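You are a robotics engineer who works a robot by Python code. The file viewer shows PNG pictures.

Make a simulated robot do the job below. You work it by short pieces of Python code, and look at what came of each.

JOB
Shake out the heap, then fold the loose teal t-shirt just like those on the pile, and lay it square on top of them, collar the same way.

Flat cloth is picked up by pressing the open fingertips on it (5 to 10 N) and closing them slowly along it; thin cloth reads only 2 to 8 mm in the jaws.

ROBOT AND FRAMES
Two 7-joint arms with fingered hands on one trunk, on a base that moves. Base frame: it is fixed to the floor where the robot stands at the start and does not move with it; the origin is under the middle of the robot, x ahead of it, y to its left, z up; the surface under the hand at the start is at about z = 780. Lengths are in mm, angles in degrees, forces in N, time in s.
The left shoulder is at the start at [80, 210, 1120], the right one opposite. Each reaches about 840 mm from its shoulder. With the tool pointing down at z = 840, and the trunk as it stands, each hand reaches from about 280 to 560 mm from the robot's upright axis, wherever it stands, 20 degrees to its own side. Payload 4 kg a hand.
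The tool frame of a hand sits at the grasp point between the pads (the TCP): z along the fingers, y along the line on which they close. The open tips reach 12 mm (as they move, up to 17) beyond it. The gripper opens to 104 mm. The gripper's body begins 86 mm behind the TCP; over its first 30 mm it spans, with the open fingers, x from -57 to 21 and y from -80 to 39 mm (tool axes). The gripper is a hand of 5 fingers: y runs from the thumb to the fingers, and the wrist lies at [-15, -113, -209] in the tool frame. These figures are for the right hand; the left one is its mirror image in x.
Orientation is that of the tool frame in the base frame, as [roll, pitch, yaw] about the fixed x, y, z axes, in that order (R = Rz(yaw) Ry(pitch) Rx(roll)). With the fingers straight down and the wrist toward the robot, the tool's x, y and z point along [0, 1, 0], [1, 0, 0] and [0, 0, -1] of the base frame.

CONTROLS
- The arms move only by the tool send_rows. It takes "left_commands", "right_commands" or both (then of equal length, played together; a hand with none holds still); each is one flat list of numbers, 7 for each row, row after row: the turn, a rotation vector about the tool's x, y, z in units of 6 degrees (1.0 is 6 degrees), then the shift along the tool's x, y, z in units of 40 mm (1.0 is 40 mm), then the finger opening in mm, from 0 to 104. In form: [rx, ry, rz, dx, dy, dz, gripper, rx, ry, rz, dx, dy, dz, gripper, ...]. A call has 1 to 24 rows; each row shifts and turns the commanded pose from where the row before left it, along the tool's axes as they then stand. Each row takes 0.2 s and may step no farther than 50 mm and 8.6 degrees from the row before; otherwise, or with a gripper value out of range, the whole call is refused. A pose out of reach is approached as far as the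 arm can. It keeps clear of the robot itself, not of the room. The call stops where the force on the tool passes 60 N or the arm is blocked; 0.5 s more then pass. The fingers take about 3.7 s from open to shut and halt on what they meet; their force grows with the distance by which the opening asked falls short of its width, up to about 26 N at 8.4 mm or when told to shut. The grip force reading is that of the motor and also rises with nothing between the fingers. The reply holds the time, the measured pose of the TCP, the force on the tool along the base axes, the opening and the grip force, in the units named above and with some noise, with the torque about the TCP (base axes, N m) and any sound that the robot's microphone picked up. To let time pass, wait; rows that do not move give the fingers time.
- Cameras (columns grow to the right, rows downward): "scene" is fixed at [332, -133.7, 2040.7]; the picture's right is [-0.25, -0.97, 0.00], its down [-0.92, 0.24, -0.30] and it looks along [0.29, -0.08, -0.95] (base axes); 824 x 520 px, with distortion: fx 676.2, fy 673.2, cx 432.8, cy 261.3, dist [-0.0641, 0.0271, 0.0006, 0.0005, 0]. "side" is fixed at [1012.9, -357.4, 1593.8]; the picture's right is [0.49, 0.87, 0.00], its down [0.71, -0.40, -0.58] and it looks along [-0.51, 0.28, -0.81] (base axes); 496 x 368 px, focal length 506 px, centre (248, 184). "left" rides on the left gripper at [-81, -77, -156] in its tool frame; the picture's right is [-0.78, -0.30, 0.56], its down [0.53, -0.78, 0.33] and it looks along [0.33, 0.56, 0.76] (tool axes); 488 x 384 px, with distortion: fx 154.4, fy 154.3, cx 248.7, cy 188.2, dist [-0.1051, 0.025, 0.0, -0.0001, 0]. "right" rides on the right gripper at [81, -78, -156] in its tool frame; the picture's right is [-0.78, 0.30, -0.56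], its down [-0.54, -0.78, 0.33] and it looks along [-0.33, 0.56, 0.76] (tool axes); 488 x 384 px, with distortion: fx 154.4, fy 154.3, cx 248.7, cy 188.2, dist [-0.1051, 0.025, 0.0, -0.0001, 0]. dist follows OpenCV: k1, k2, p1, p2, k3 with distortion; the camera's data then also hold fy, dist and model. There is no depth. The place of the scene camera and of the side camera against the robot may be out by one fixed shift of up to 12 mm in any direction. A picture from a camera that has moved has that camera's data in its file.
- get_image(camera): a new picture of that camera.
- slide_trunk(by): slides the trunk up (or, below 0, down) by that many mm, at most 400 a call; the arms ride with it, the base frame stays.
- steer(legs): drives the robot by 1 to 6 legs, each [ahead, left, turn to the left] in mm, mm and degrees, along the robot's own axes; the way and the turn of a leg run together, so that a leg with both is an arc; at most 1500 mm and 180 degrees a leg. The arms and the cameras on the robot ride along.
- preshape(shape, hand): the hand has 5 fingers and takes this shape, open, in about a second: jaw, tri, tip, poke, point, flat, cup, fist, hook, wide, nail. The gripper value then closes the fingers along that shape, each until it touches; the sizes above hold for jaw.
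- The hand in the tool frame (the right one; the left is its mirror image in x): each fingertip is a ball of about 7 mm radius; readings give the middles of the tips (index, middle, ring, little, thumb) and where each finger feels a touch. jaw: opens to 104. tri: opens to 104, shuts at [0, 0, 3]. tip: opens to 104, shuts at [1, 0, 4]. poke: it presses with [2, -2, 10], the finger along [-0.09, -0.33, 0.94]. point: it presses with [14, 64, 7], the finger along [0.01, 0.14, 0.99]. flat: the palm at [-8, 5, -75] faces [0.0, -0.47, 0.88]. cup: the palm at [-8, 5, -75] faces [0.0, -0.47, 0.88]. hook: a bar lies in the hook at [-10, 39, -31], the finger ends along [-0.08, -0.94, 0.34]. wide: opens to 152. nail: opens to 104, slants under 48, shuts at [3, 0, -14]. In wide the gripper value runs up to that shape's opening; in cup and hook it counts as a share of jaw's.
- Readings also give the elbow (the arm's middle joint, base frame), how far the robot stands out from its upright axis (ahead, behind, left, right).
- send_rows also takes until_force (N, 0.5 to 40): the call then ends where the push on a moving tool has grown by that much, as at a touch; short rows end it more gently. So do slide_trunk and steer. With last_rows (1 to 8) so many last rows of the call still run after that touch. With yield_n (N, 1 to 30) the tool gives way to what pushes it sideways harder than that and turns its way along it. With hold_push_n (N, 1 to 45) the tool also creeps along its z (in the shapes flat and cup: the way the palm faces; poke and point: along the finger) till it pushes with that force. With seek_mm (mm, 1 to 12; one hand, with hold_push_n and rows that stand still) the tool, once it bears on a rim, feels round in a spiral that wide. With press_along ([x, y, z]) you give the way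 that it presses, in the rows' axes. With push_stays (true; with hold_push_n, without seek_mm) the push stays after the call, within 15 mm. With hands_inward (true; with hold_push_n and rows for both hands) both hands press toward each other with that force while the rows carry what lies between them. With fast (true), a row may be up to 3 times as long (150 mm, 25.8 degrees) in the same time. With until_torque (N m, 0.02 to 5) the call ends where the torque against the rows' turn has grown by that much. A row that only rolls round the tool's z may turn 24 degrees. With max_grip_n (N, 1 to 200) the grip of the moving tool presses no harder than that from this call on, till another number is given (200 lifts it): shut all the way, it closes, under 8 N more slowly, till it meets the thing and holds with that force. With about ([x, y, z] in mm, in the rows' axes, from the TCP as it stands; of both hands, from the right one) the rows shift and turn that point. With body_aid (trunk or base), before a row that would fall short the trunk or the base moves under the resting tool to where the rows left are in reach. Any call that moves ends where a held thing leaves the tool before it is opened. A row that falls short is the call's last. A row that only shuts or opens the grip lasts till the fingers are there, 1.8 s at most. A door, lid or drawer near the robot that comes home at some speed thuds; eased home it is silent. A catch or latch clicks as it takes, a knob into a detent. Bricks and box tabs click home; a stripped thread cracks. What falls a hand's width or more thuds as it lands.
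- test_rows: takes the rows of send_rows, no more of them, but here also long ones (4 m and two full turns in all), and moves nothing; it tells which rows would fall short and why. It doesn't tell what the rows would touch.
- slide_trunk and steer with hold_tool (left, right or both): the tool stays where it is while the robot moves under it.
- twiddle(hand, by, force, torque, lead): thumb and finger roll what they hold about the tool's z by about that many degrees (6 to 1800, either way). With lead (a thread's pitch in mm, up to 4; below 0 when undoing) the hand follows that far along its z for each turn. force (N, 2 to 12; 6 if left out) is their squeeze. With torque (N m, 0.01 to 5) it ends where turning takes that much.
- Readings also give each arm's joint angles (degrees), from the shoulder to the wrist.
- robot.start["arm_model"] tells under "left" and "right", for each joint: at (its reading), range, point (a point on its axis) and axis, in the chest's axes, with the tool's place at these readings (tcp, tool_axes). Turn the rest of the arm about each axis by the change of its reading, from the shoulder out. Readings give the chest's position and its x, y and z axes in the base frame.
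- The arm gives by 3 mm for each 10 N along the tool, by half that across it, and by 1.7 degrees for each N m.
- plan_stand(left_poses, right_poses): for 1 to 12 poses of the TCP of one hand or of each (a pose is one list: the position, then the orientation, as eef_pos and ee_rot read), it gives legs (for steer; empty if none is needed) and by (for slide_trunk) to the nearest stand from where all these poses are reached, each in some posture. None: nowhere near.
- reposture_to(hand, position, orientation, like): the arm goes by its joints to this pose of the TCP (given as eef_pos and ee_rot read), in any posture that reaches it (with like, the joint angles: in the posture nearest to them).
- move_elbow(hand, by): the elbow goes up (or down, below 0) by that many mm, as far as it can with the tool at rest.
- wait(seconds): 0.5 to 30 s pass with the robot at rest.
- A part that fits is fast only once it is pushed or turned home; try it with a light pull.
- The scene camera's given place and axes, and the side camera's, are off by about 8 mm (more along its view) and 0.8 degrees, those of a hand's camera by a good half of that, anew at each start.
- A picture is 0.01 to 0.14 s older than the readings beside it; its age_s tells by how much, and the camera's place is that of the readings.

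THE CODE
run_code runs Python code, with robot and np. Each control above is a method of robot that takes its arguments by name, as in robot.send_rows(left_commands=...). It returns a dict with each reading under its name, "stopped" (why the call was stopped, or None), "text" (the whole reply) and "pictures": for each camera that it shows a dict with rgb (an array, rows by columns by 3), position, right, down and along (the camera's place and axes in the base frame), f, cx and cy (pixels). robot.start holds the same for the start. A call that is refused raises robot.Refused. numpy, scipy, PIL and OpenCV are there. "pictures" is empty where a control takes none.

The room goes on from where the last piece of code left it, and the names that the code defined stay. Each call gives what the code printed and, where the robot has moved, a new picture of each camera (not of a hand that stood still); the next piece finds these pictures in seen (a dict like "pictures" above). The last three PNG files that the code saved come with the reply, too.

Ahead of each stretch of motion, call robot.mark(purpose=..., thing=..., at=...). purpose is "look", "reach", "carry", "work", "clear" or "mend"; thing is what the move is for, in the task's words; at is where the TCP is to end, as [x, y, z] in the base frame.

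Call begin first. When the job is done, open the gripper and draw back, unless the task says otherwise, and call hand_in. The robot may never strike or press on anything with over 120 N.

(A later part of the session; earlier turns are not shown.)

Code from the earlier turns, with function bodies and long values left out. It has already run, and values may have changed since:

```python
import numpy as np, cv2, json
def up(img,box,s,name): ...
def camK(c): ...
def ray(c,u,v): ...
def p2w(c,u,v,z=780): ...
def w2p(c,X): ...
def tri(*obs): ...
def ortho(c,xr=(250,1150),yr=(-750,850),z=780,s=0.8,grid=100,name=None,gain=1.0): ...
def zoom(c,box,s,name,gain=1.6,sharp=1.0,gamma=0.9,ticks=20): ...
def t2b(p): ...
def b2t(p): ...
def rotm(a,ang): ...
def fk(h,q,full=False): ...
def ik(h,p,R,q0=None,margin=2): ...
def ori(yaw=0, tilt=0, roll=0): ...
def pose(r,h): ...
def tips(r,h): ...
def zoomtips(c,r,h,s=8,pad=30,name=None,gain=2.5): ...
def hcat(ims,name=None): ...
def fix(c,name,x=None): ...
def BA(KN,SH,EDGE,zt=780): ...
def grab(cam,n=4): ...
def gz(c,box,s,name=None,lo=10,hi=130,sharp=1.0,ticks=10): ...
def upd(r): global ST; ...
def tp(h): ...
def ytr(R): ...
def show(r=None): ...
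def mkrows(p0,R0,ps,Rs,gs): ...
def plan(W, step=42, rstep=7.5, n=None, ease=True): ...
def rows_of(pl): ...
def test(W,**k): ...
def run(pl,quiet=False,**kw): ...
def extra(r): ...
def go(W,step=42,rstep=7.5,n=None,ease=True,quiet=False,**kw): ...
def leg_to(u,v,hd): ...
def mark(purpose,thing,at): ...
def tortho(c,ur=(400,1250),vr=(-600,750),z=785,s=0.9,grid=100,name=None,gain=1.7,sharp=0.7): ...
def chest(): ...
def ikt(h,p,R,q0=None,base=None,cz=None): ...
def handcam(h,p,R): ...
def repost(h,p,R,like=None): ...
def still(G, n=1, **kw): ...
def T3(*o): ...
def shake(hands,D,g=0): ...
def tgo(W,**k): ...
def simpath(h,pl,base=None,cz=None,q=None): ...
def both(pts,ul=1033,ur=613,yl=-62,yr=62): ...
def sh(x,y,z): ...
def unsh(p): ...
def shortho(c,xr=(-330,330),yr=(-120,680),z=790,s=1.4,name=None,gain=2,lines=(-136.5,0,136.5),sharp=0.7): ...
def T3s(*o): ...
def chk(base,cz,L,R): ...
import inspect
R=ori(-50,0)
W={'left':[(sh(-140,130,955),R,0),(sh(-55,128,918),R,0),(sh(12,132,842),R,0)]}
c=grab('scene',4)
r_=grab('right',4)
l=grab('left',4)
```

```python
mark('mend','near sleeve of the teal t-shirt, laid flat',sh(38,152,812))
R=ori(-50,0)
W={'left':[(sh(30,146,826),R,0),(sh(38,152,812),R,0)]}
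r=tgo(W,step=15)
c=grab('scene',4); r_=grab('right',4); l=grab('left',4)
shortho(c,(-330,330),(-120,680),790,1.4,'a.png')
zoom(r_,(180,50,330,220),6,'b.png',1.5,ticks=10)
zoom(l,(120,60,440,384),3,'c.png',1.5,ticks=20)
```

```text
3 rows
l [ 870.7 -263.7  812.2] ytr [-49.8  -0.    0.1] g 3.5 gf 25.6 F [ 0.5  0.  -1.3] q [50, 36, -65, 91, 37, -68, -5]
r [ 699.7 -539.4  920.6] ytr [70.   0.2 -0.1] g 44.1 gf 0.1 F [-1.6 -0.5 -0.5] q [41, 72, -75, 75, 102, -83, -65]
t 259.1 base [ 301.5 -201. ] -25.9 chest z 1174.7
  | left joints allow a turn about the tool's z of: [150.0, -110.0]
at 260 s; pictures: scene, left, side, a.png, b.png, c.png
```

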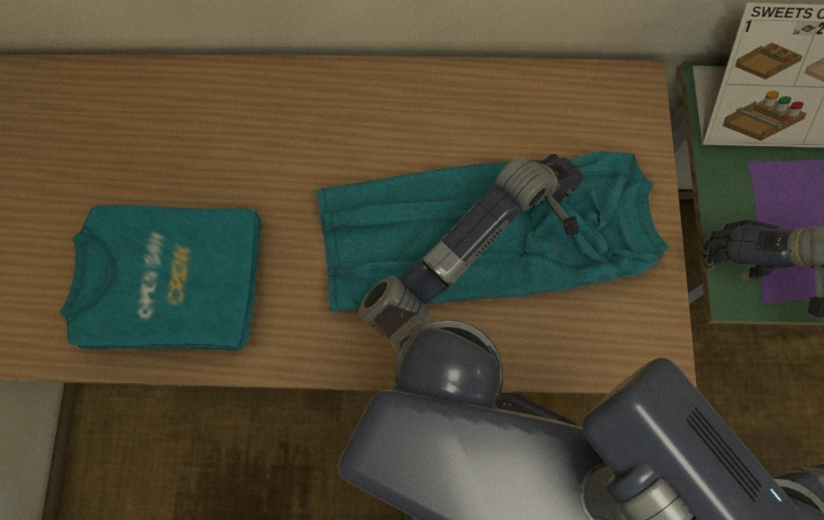

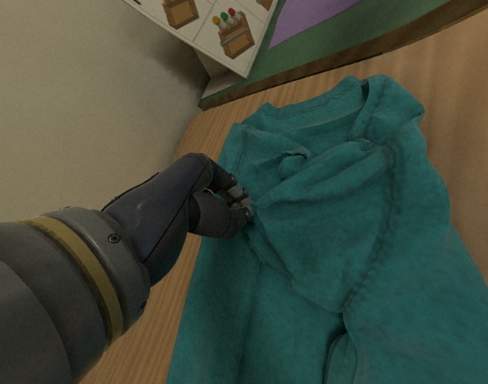

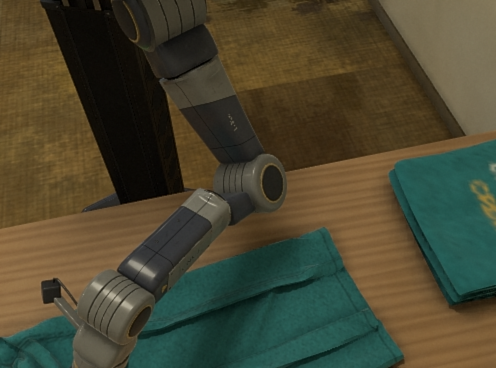

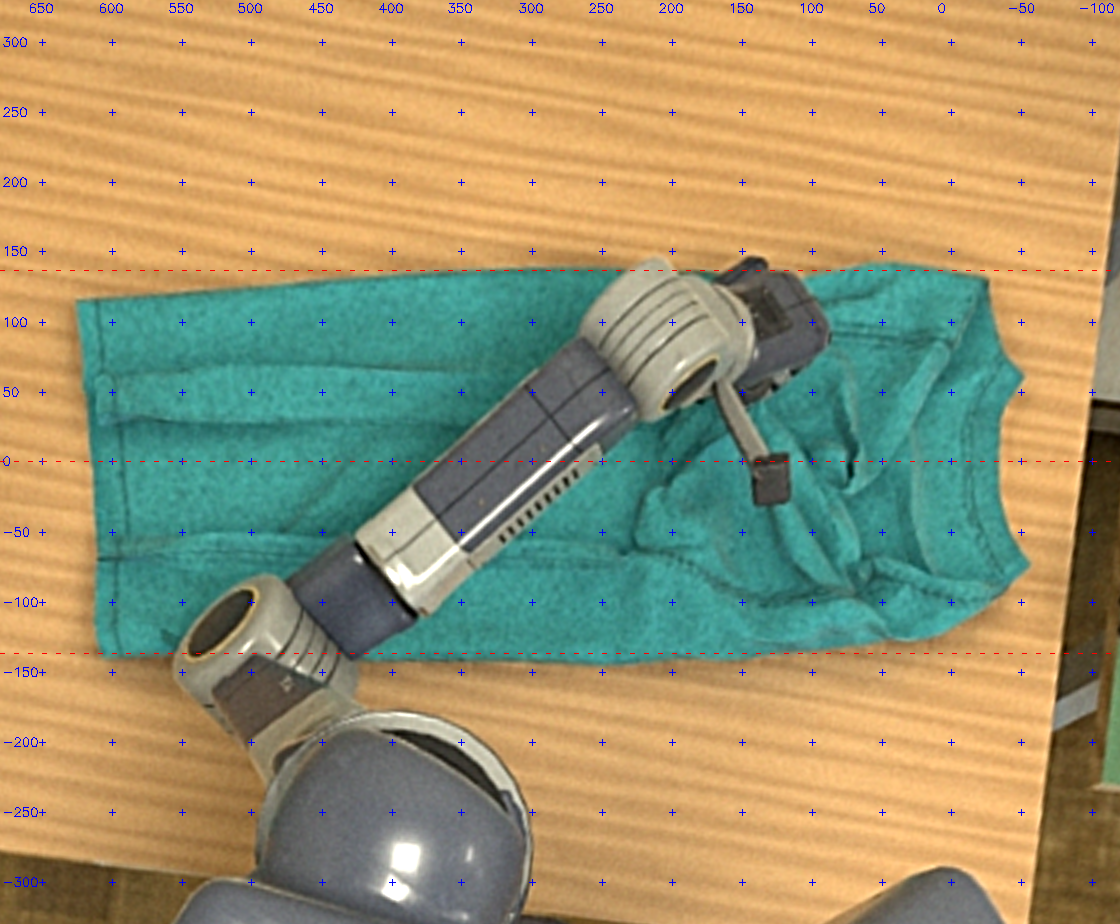

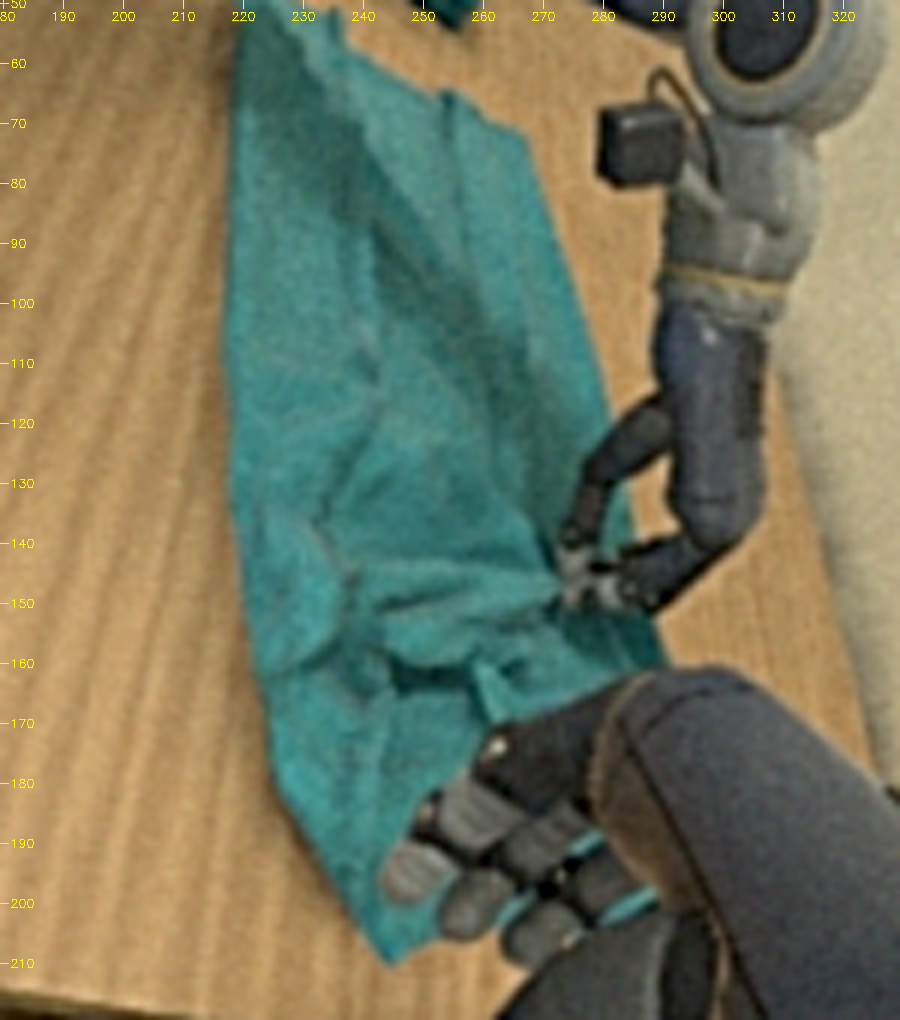

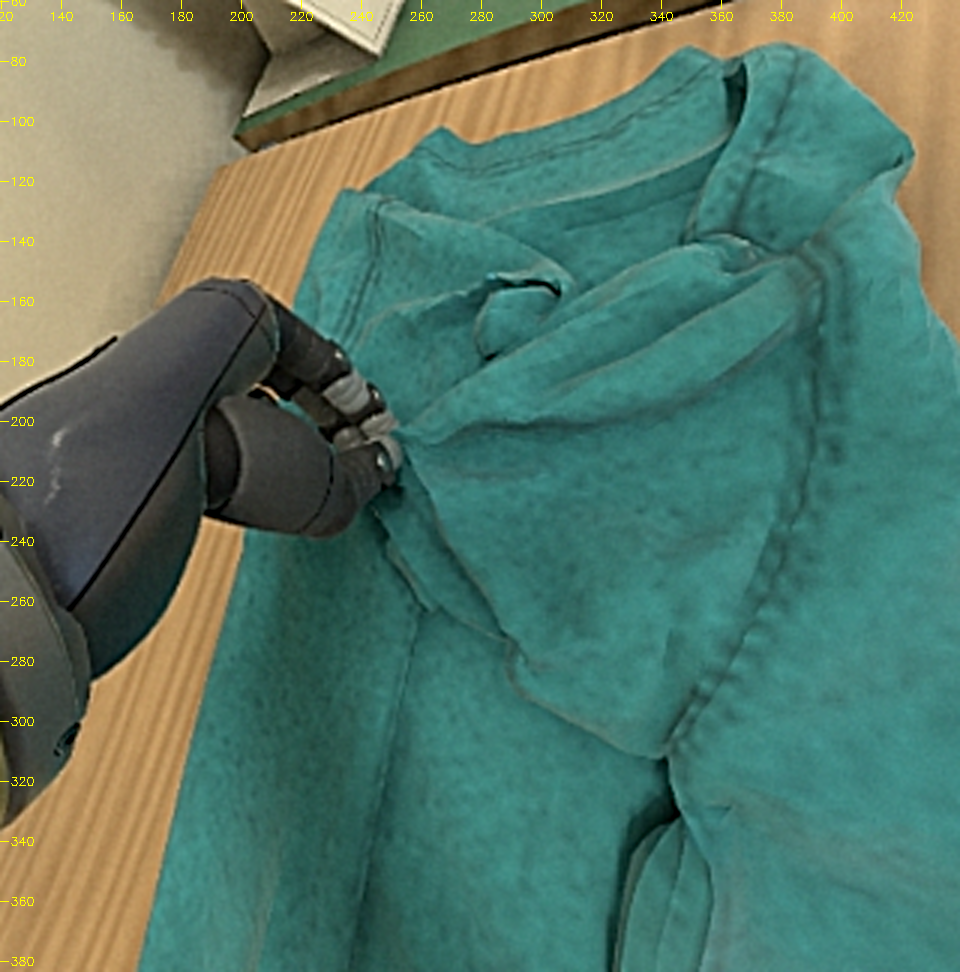

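```python
mark('clear','near sleeve cuff',sh(45,135,875))
r=still({'left':[14,26]})
pl,Rl=tp('left'); pr,Rr=tp('right')
W1={'left':[(sh(40,148,845),ori(-50,0),34),(sh(48,125,878),ori(-54,0),44)]}
r=tgo(W1,step=25)
c=grab('scene',4); r_=grab('right',4); l=grab('left',4)
shortho(c,(-330,330),(-120,680),790,1.4,'a.png')
zoom(r_,(180,50,330,220),6,'b.png',1.5,ticks=10)
zoom(l,(120,60,440,384),3,'c.png',1.5,ticks=20)
```

```text
l [ 870.5 -264.4  811.9] ytr [-49.7  -0.    0.2] g 26.6 gf 0.0 F [ 0.   1.5 -1.1] q [50, 36, -65, 91, 37, -68, -5]
r [ 699.6 -539.5  920.6] ytr [70.   0.2 -0.1] g 44.1 gf 0.0 F [-0.1  0.3  0.2] q [41, 72, -75, 75, 102, -83, -65]
t 261.0 base [ 301.5 -201. ] -25.9 chest z 1174.6
  | left_mean force: [0.34, 1.67, -1.12]
  | right_mean force: [-0.49, 0.28, 0.24]
  | left joints allow a turn about the tool's z of: [150.0, -110.0]
3 rows
l [ 883.9 -290.8  879.1] ytr [-54.    0.   -0.2] g 44.1 gf 0.0 F [-1.3  0.6 -4.2] q [42, 47, -58, 89, 45, -75, -4]
r [ 699.7 -539.7  920.4] ytr [70.   0.2 -0.1] g 44.1 gf 0.0 F [-1.7  1.1  0.6] q [41, 72, -75, 75, 102, -83, -65]
t 262.1 base [ 301.5 -201. ] -25.9 chest z 1174.6
  | left joints allow a turn about the tool's z of: [120.0, -90.0]
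at 262 s; pictures: scene, left, side, a.png, b.png, c.png
```

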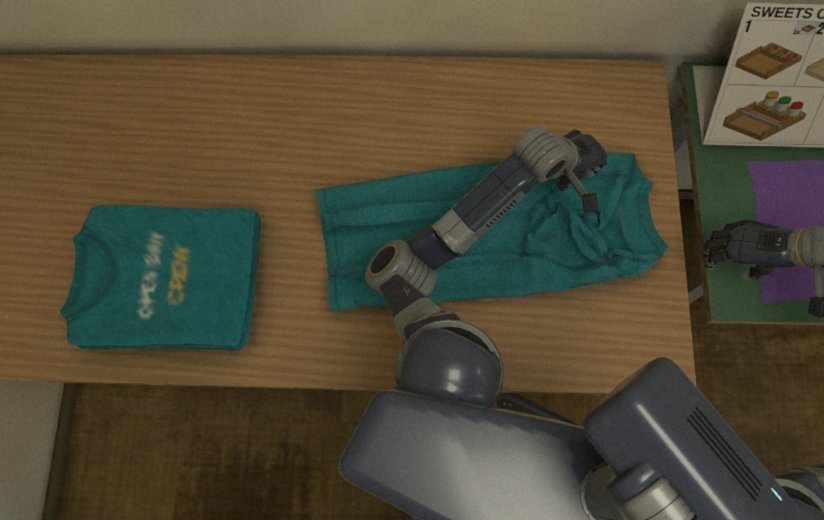

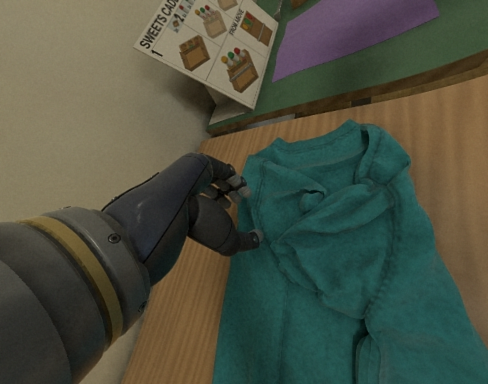

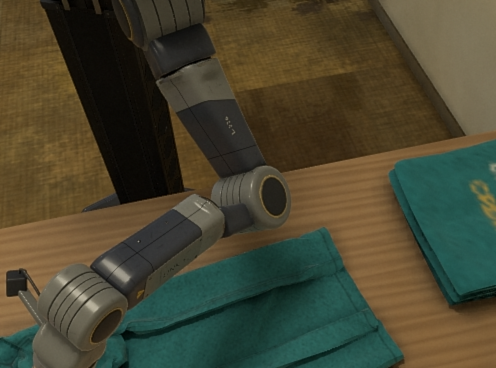

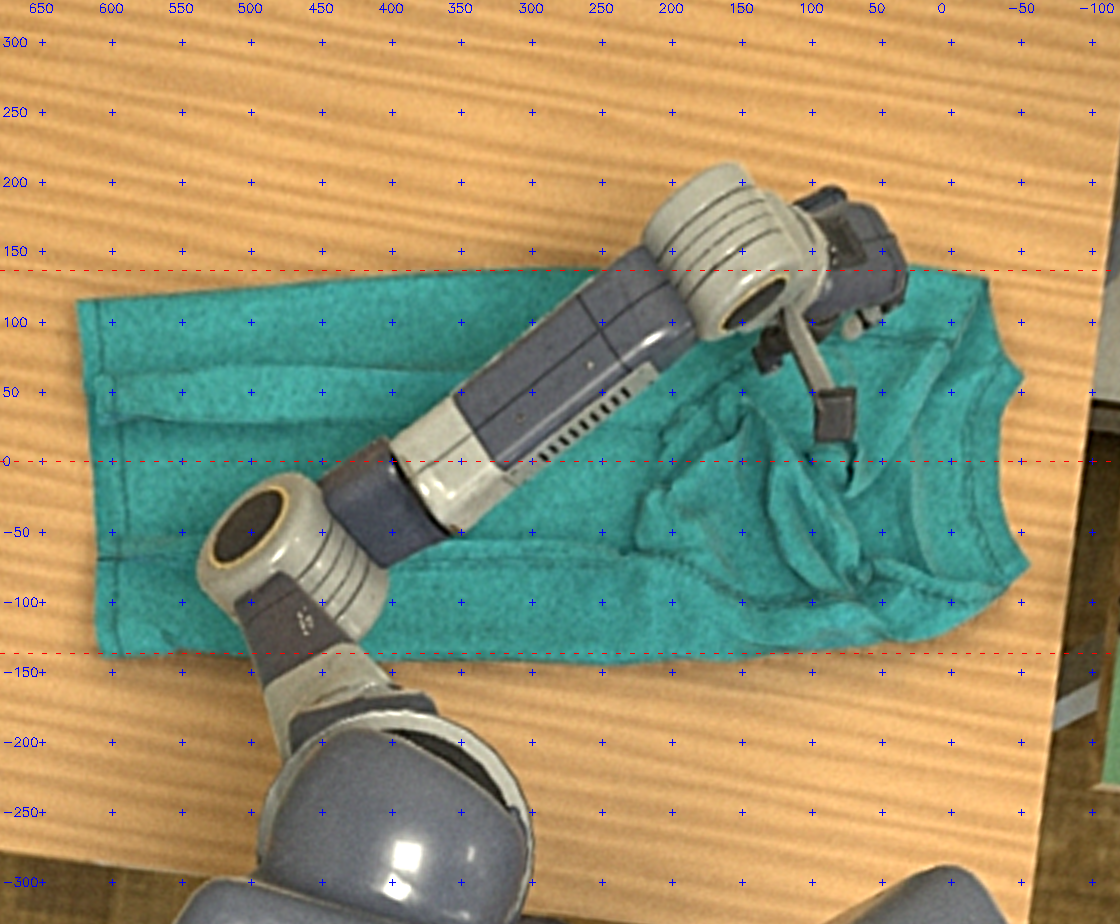

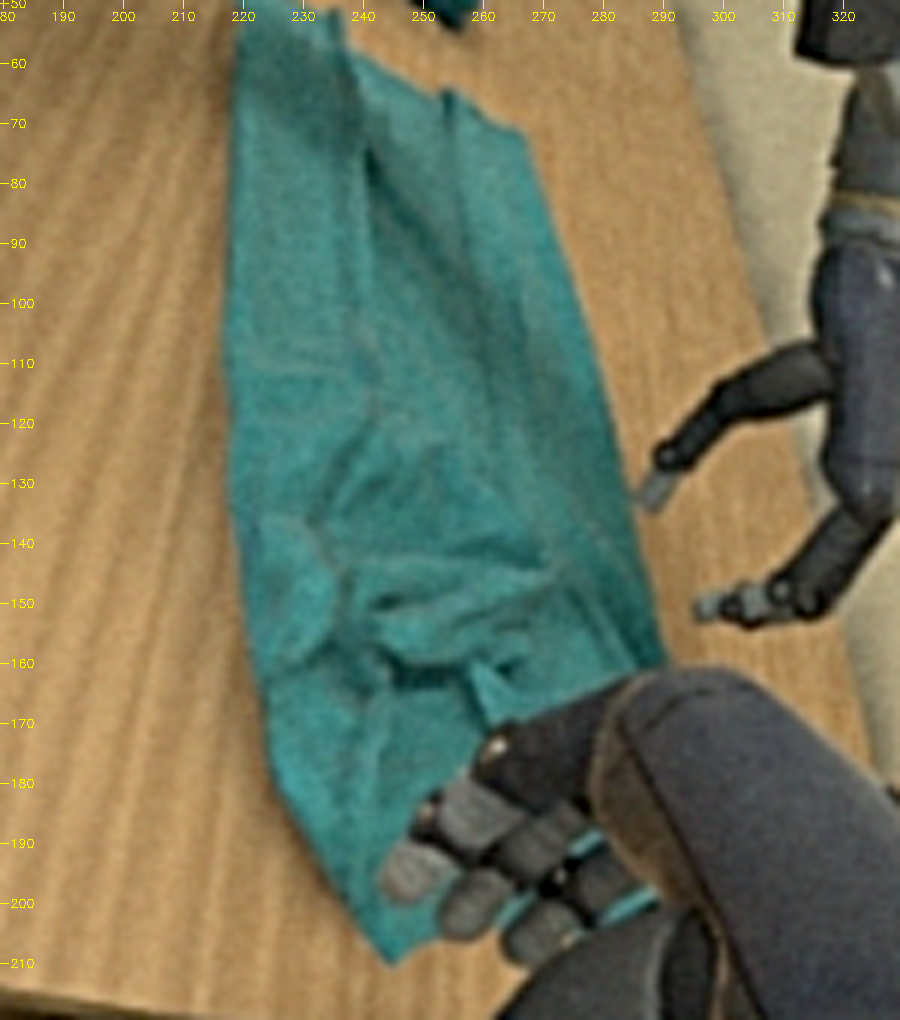

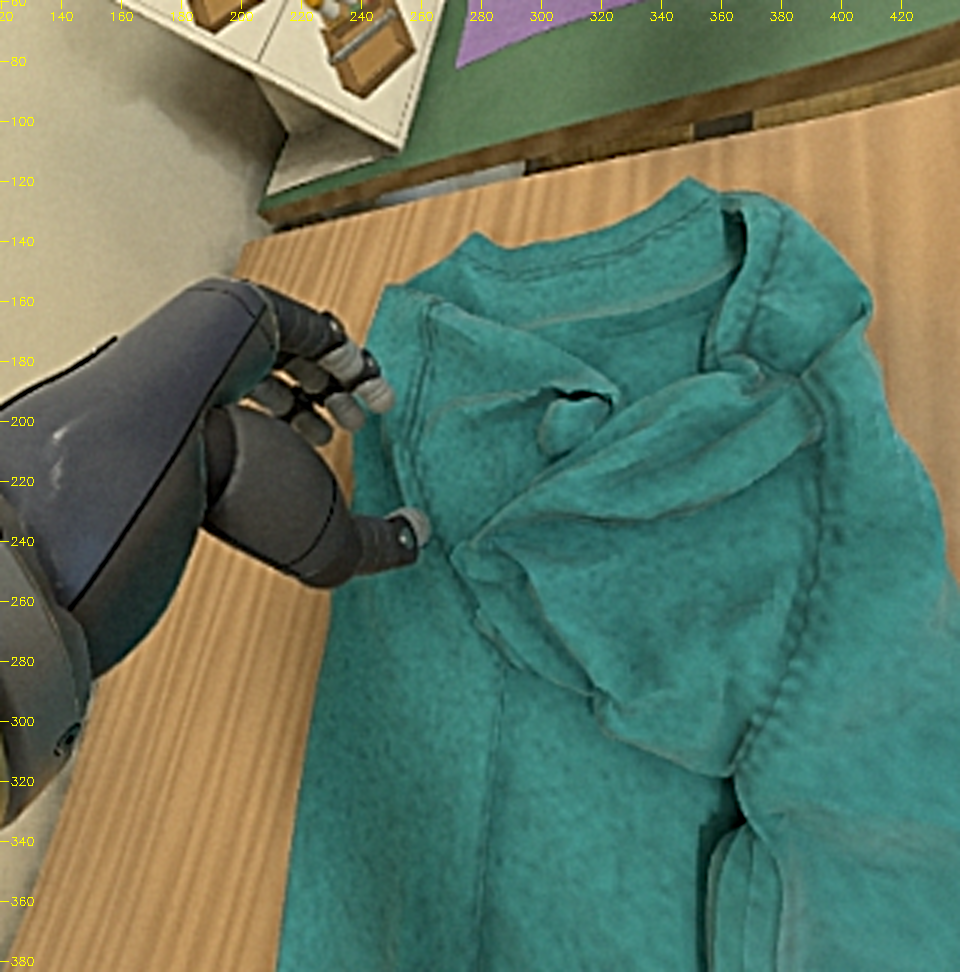

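```python
c=grab('scene',8); s=grab('side',8)
zoom(c,(50,190,280,365),5,'a.png',1.8,ticks=10)
tortho(c,(520,880),(280,720),828,2.4,50,'b.png',1.9)
zoom(s,(370,120,496,320),5,'c.png',1.6,ticks=10)
```

```text
at 262 s; pictures: a.png, b.png, c.png
```

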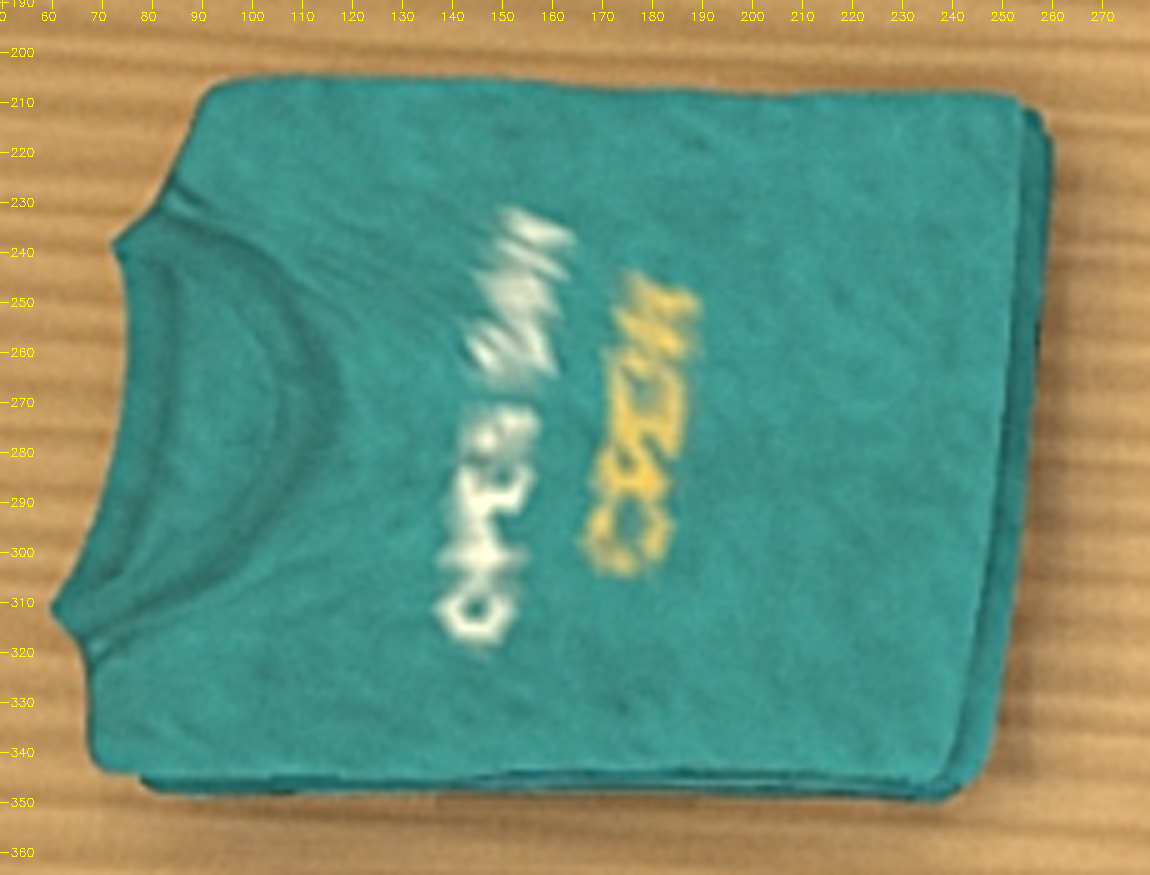

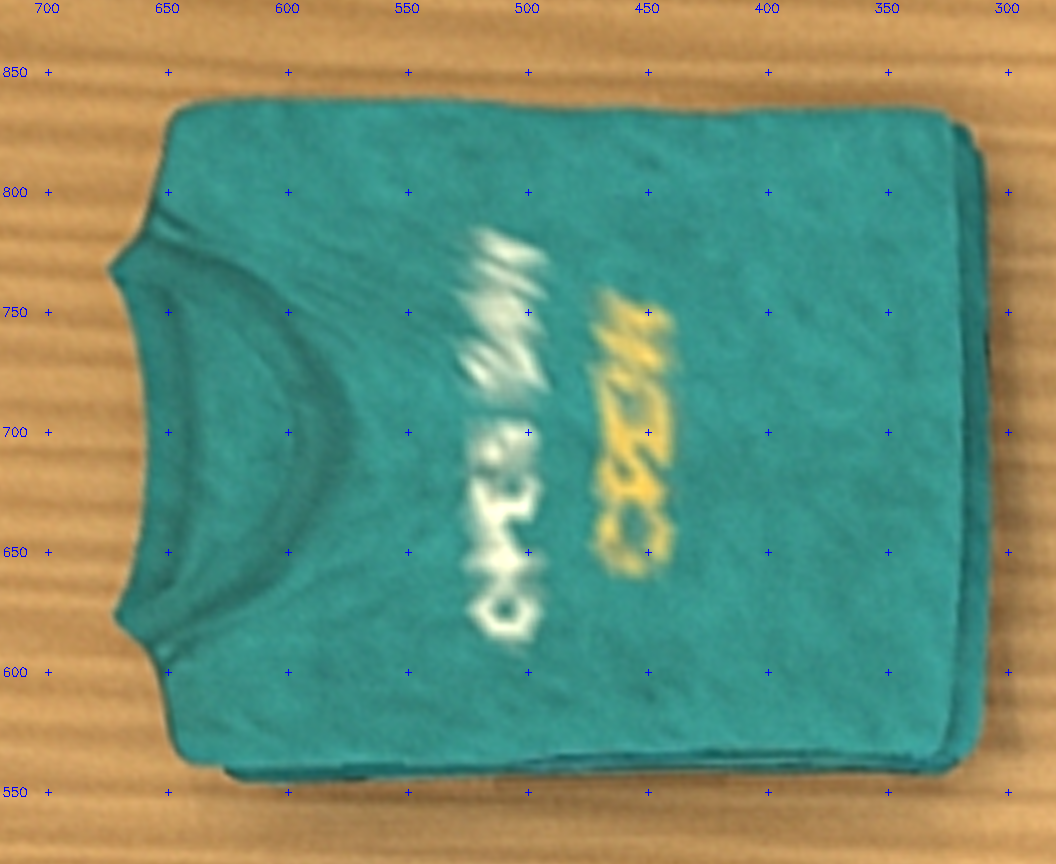

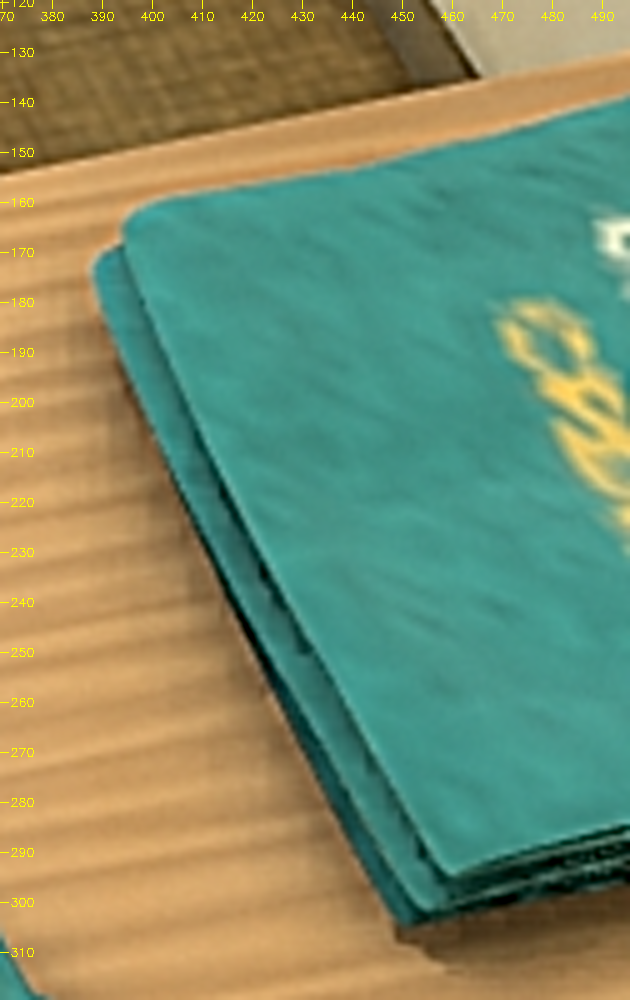

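```python
XL,XR=108,-111
def LP(y,z,t=0,yaw=-74): return (sh(XL,y,z),ori(yaw,t))
def RP(y,z,t=0,yaw=66): return (sh(XR,y,z),ori(yaw,t))
b0=(301.5,-201,-25.9)
for (yl,yr,z,t) in [(-20,0,792,0),(60,70,872,4),(140,145,950,8),(298,298,1095,16)]:
    print(yl,z, chk(b0,1175,LP(yl,z,t),RP(yr,z,t)))
b1=(290,110,-25)
for (yl,yr,z,t) in [(298,298,1095,16),(460,455,950,8),(620,600,810,0),(630,610,792,0)]:
    print(yl,z, chk(b1,1175,LP(yl,z,t),RP(yr,z,t)))
```

```text
Traceback (most recent call last):
  File "code92", line 6, in <module>
    print(yl,z, chk(b0,1175,LP(yl,z,t),RP(yr,z,t)))
                ~~~^^^^^^^^^^^^^^^^^^^^^^^^^^^^^^^
  File "code76", line 4, in chk
    for (pl_,ol),(pr_,or_) in zip(L,R):
        ^^^^^^^^
ValueError: too many values to unpack (expected 2)
at 262 s; pictures: none, as the robot has not moved
```

```python
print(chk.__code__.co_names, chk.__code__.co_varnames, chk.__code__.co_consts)
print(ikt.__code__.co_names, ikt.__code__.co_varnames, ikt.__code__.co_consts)
S1=[(-20,0,792,0),(60,70,872,4),(140,145,950,8),(298,298,1095,16)]
try:
    chk(b0,1175,[(sh(XL,yl,z),(-74,t,0)) for yl,yr,z,t in S1],[(sh(XR,yr,z),(66,t,0)) for yl,yr,z,t in S1])
    S2=[(298,298,1095,16),(460,455,950,8),(620,600,810,0),(630,610,792,0)]
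    chk((290,110,-25),1175,[(sh(XL,yl,z),(-74,t,0)) for yl,yr,z,t in S2],[(sh(XR,yr,z),(66,t,0)) for yl,yr,z,t in S2])
except Exception as e:
    print('err',e)
```

```text
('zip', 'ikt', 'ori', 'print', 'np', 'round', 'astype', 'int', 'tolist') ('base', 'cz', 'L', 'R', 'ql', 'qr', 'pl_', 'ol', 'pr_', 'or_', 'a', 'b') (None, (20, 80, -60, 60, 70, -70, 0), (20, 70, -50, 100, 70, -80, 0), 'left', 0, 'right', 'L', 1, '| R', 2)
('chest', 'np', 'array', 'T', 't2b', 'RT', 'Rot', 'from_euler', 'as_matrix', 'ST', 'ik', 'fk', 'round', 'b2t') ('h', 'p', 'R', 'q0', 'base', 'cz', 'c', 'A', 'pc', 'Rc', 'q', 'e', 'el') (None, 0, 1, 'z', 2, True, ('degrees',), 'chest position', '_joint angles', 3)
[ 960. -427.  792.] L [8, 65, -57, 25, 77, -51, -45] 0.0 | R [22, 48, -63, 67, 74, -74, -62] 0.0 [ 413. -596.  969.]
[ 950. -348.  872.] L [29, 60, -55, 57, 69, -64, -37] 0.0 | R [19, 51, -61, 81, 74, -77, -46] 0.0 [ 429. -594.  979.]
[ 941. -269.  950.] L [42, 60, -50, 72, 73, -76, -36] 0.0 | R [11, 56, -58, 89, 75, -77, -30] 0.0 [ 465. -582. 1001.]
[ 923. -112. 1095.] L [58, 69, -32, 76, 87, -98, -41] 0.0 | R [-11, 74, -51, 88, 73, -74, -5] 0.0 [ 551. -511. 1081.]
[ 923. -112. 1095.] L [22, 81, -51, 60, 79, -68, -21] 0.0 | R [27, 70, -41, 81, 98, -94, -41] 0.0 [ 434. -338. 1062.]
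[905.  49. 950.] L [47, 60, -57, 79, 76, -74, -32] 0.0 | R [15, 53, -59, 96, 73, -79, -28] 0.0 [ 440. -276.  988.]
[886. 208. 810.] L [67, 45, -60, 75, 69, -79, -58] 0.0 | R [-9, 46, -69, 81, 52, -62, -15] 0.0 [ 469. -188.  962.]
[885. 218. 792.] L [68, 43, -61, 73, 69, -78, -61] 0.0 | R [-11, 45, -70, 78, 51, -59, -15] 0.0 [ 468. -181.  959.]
at 262 s; pictures: none, as the robot has not moved
```

```python
mark('reach','shoulder corners of the teal t-shirt',sh(XL,-20,792))
W={'left':[(sh(95,10,868),ori(-70,0),46),(sh(XL,-20,826),ori(-74,0),46)],
   'right':[(sh(-122,-25,872),ori(67,0),46),(sh(XR,0,826),ori(66,0),46)]}
r=tgo(W,step=30)
c=grab('scene',4); r_=grab('right',6); l=grab('left',6)
shortho(c,(-330,330),(-120,680),790,1.4,'a.png')
zoom(r_,(130,100,370,320),4,'b.png',1.5,ticks=20)
zoom(l,(130,100,370,320),4,'c.png',1.5,ticks=20)
```

```text
7 rows
l [ 958.7 -427.6  825.4] ytr [-74.1  -0.2  -0.2] g 45.5 gf 0.1 F [-0.5  1.7 -2.8] q [9, 64, -49, 34, 66, -58, -40]
r [ 739.1 -432.2  825.9] ytr [66.1 -0.2  0.2] g 44.1 gf 0.0 F [-2.3 -0.  -0.8] q [28, 63, -83, 73, 92, -65, -55]
t 263.9 base [ 301.5 -201. ] -25.9 chest z 1174.5
  | left joints allow a turn about the tool's z of: [20.0, -100.0]
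  | right joints allow a turn about the tool's z of: [210.0, -110.0]
at 264 s; pictures: scene, right, left, side, a.png, b.png, c.png
```

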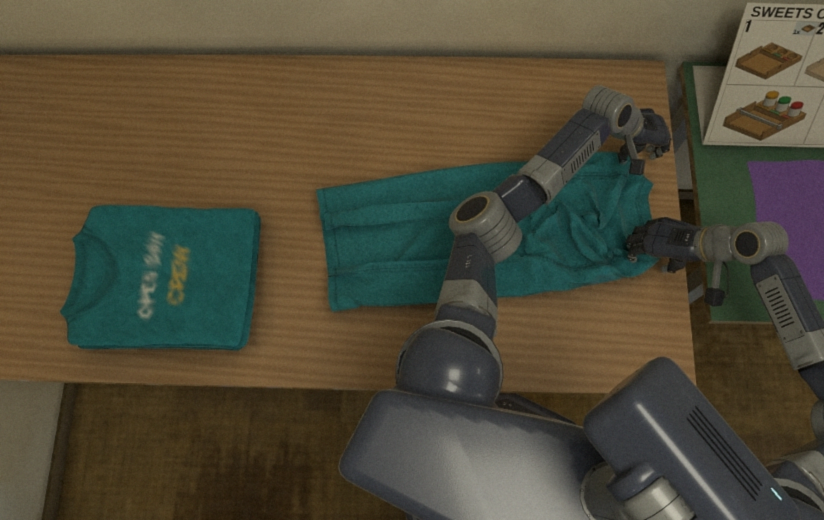

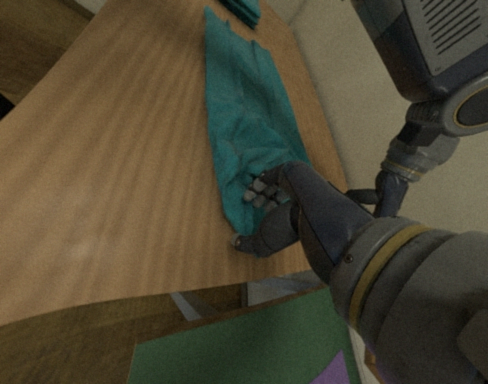

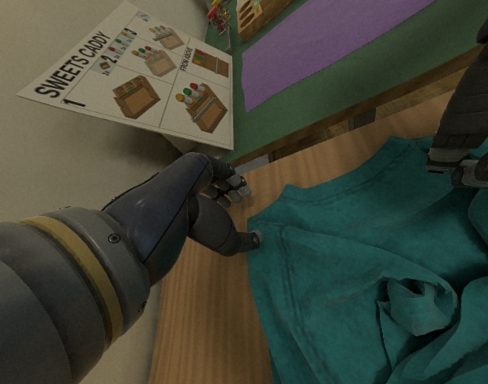

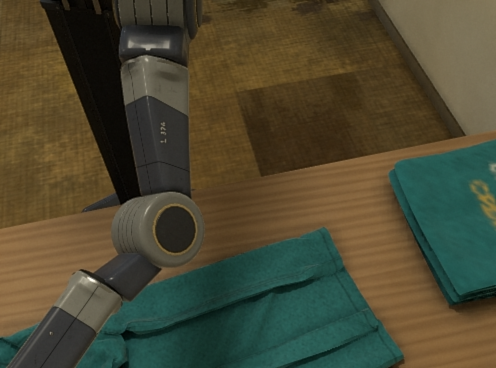

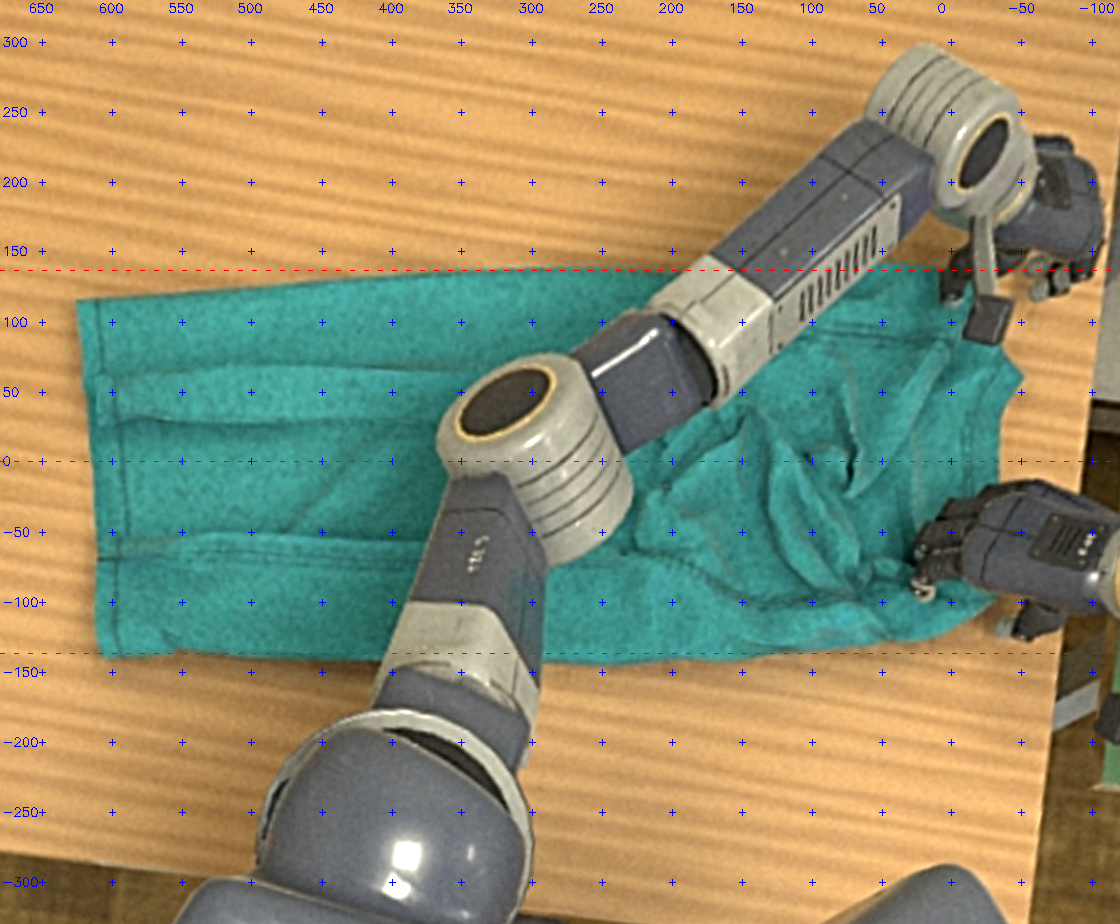

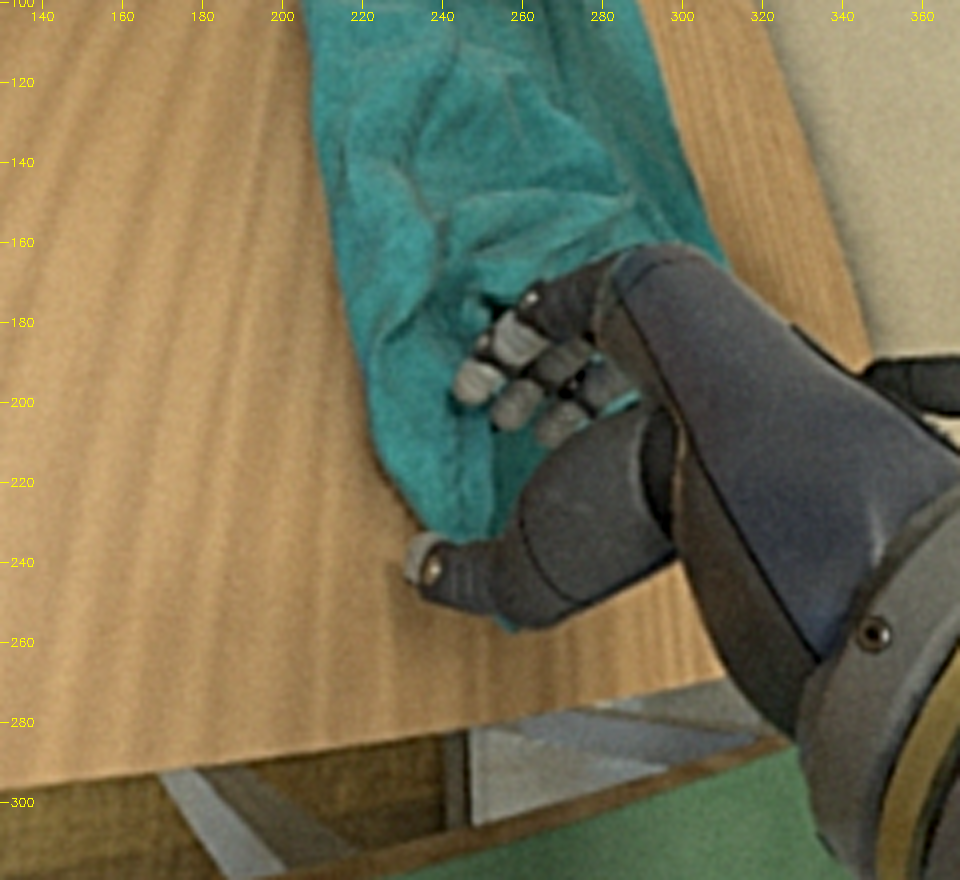

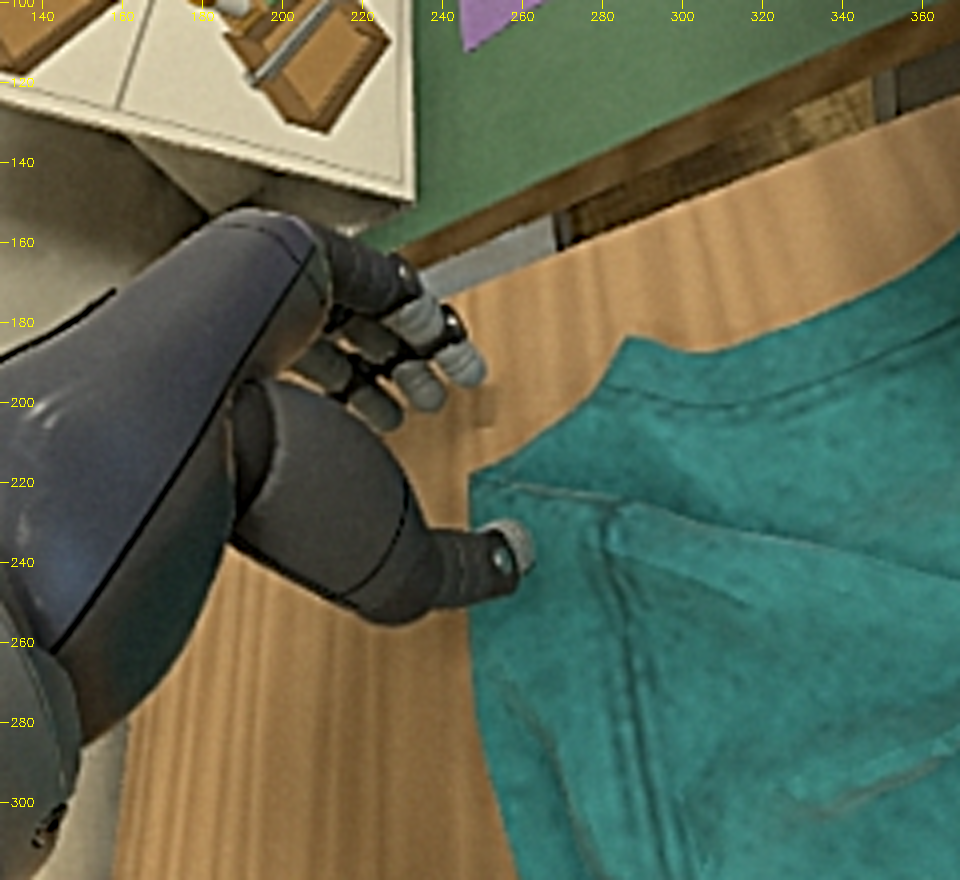

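```python
from PIL import Image, ImageDraw
def tips(h,p,R,g):
    sx=1 if h=='right' else -1
    hw=g/2+7
    T=np.array([[6*sx,hw,3],[-11*sx,hw,4],[-27*sx,hw,0],[0,-hw-1,3]])
    return [np.array(p)+R@t for t in T]
def ov(c,xr,yr,z,s,pts,name):
    shortho(c,xr,yr,z,s,name)
    im=Image.open(name).convert('RGB'); d=ImageDraw.Draw(im)
    for p in pts:
        q=unsh(p)
        X=(yr[1]-q[1])*s; Y=(xr[1]-q[0])*s
        d.ellipse([X-7*s,Y-7*s,X+7*s,Y+7*s],outline=(255,0,0))
    im.save(name)
ov(l,(20,180),(-90,110),786,4.5,tips('left',sh(XL,-20,792),ori(-74,0),46),'a.png')
ov(r_,(-190,-30),(-90,110),790,4.5,tips('right',sh(XR,0,792),ori(66,0),44),'b.png')
```

```text
at 264 s; pictures: a.png, b.png
```

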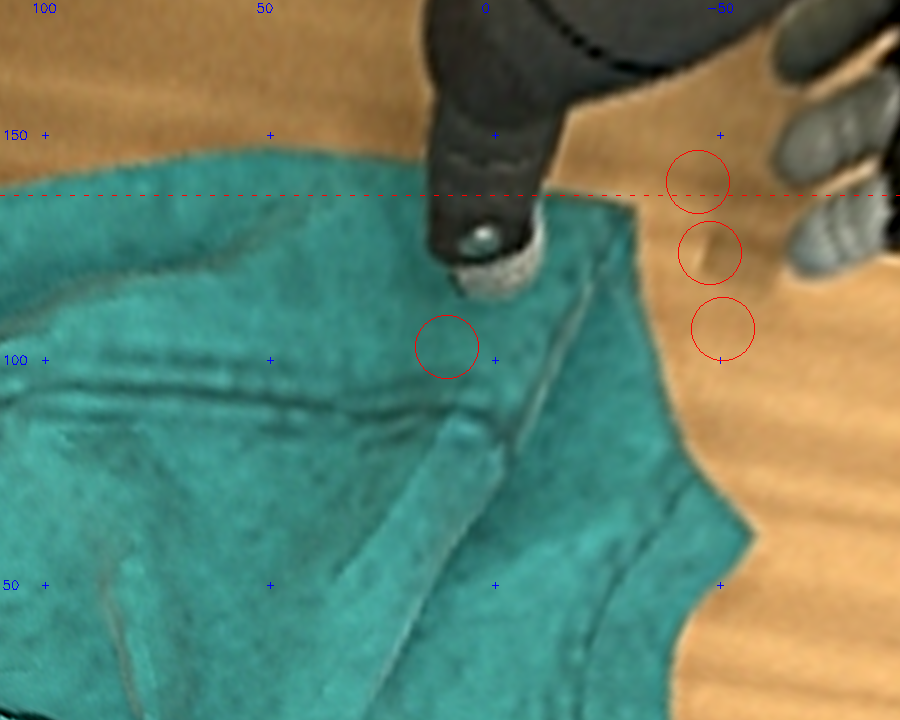

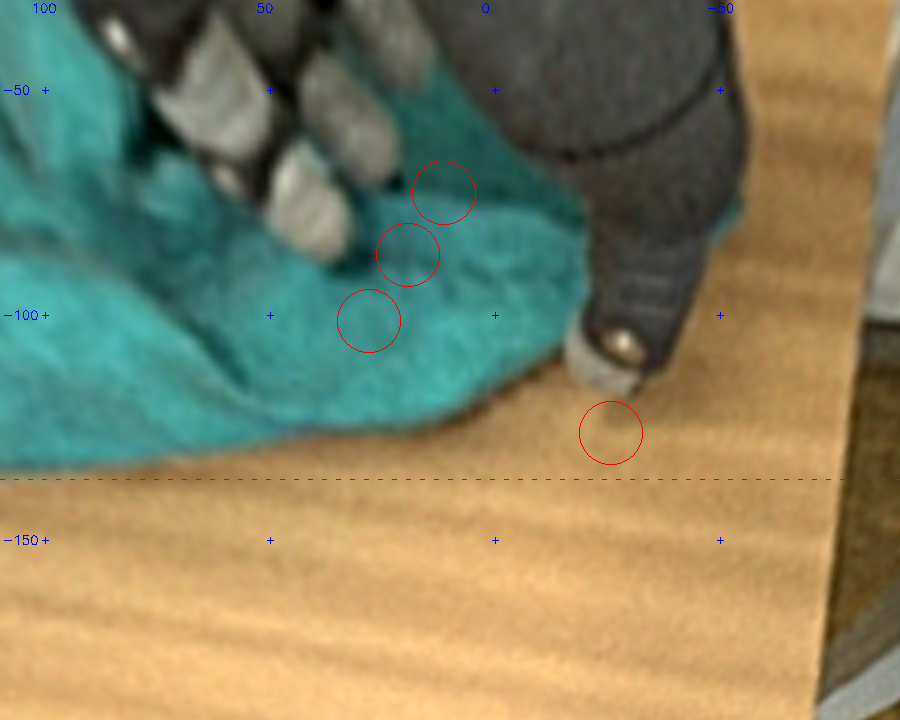

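```python
XL=109
W={'left':[(sh(XL,-20,806),ori(-74,0),46)],'right':[(sh(XR,0,806),ori(66,0),46)]}
r=go(W,step=12,quiet=True)
W={'left':[(sh(XL,-20,791),ori(-74,0),46)],'right':[(sh(XR,0,791),ori(66,0),46)]}
r=go(W,step=4,ease=False,until_force=6)
G=[46,46,46,39,32,25,18,11,4,0,0,0]
r=still({'left':G,'right':G},hold_push_n=6)
r_=grab('right',4); l=grab('left',4)
zoom(r_,(130,100,370,320),4,'b.png',1.5,ticks=20)
zoom(l,(130,100,370,320),4,'c.png',1.5,ticks=20)
```

```text
4 rows
STOPPED stopped in row 4 (right hand): the force on the tool changed by as much as was asked; the commanded pose now lies on the row's line, as far along as the tool got
l [ 961.5 -427.7  795.7] ytr [-74.    0.3   0.2] g 45.5 gf 0.0 F [-0.2  1.3  1.9] q [7, 63, -48, 28, 67, -54, -45]
r [ 740.  -432.9  796.4] ytr [65.9  0.2 -0.3] g 45.5 gf 0.1 F [-1.8 -1.5  1.4] q [28, 59, -83, 70, 90, -63, -59]
t 266.3 base [ 301.5 -201. ] -25.9 chest z 1174.4
  | left joints allow a turn about the tool's z of: [10.0, -100.0]
  | right joints allow a turn about the tool's z of: [160.0, -110.0]
  | stopped in row 4 (right hand): the force on the tool changed by as much as was asked; the commanded pose now lies on the row's line, as far along as the tool got
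l [ 961.9 -427.8  792.1] ytr [-73.9   0.6   0.3] g 6.3 gf 26.0 F [0.9 1.2 6. ] q [7, 63, -47, 27, 67, -53, -46]
r [ 739.7 -431.8  794.9] ytr [65.8  0.4  0.1] g 8.4 gf 26.2 F [-1.4  0.5  6.6] q [27, 59, -83, 69, 90, -63, -59]
t 270.8 base [ 301.5 -201. ] -25.9 chest z 1174.5
  | left_mean force: [-0.03, 2.14, 4.87]
  | left_touch: [[-6.0, 13.6, 12.1], -, -, -, -]
  | right_mean force: [-0.03, 0.37, 5.49]
  | left joints allow a turn about the tool's z of: [10.0, -100.0]
  | right joints allow a turn about the tool's z of: [230.0, -110.0]
at 271 s; pictures: scene, right, left, side, b.png, c.png
```

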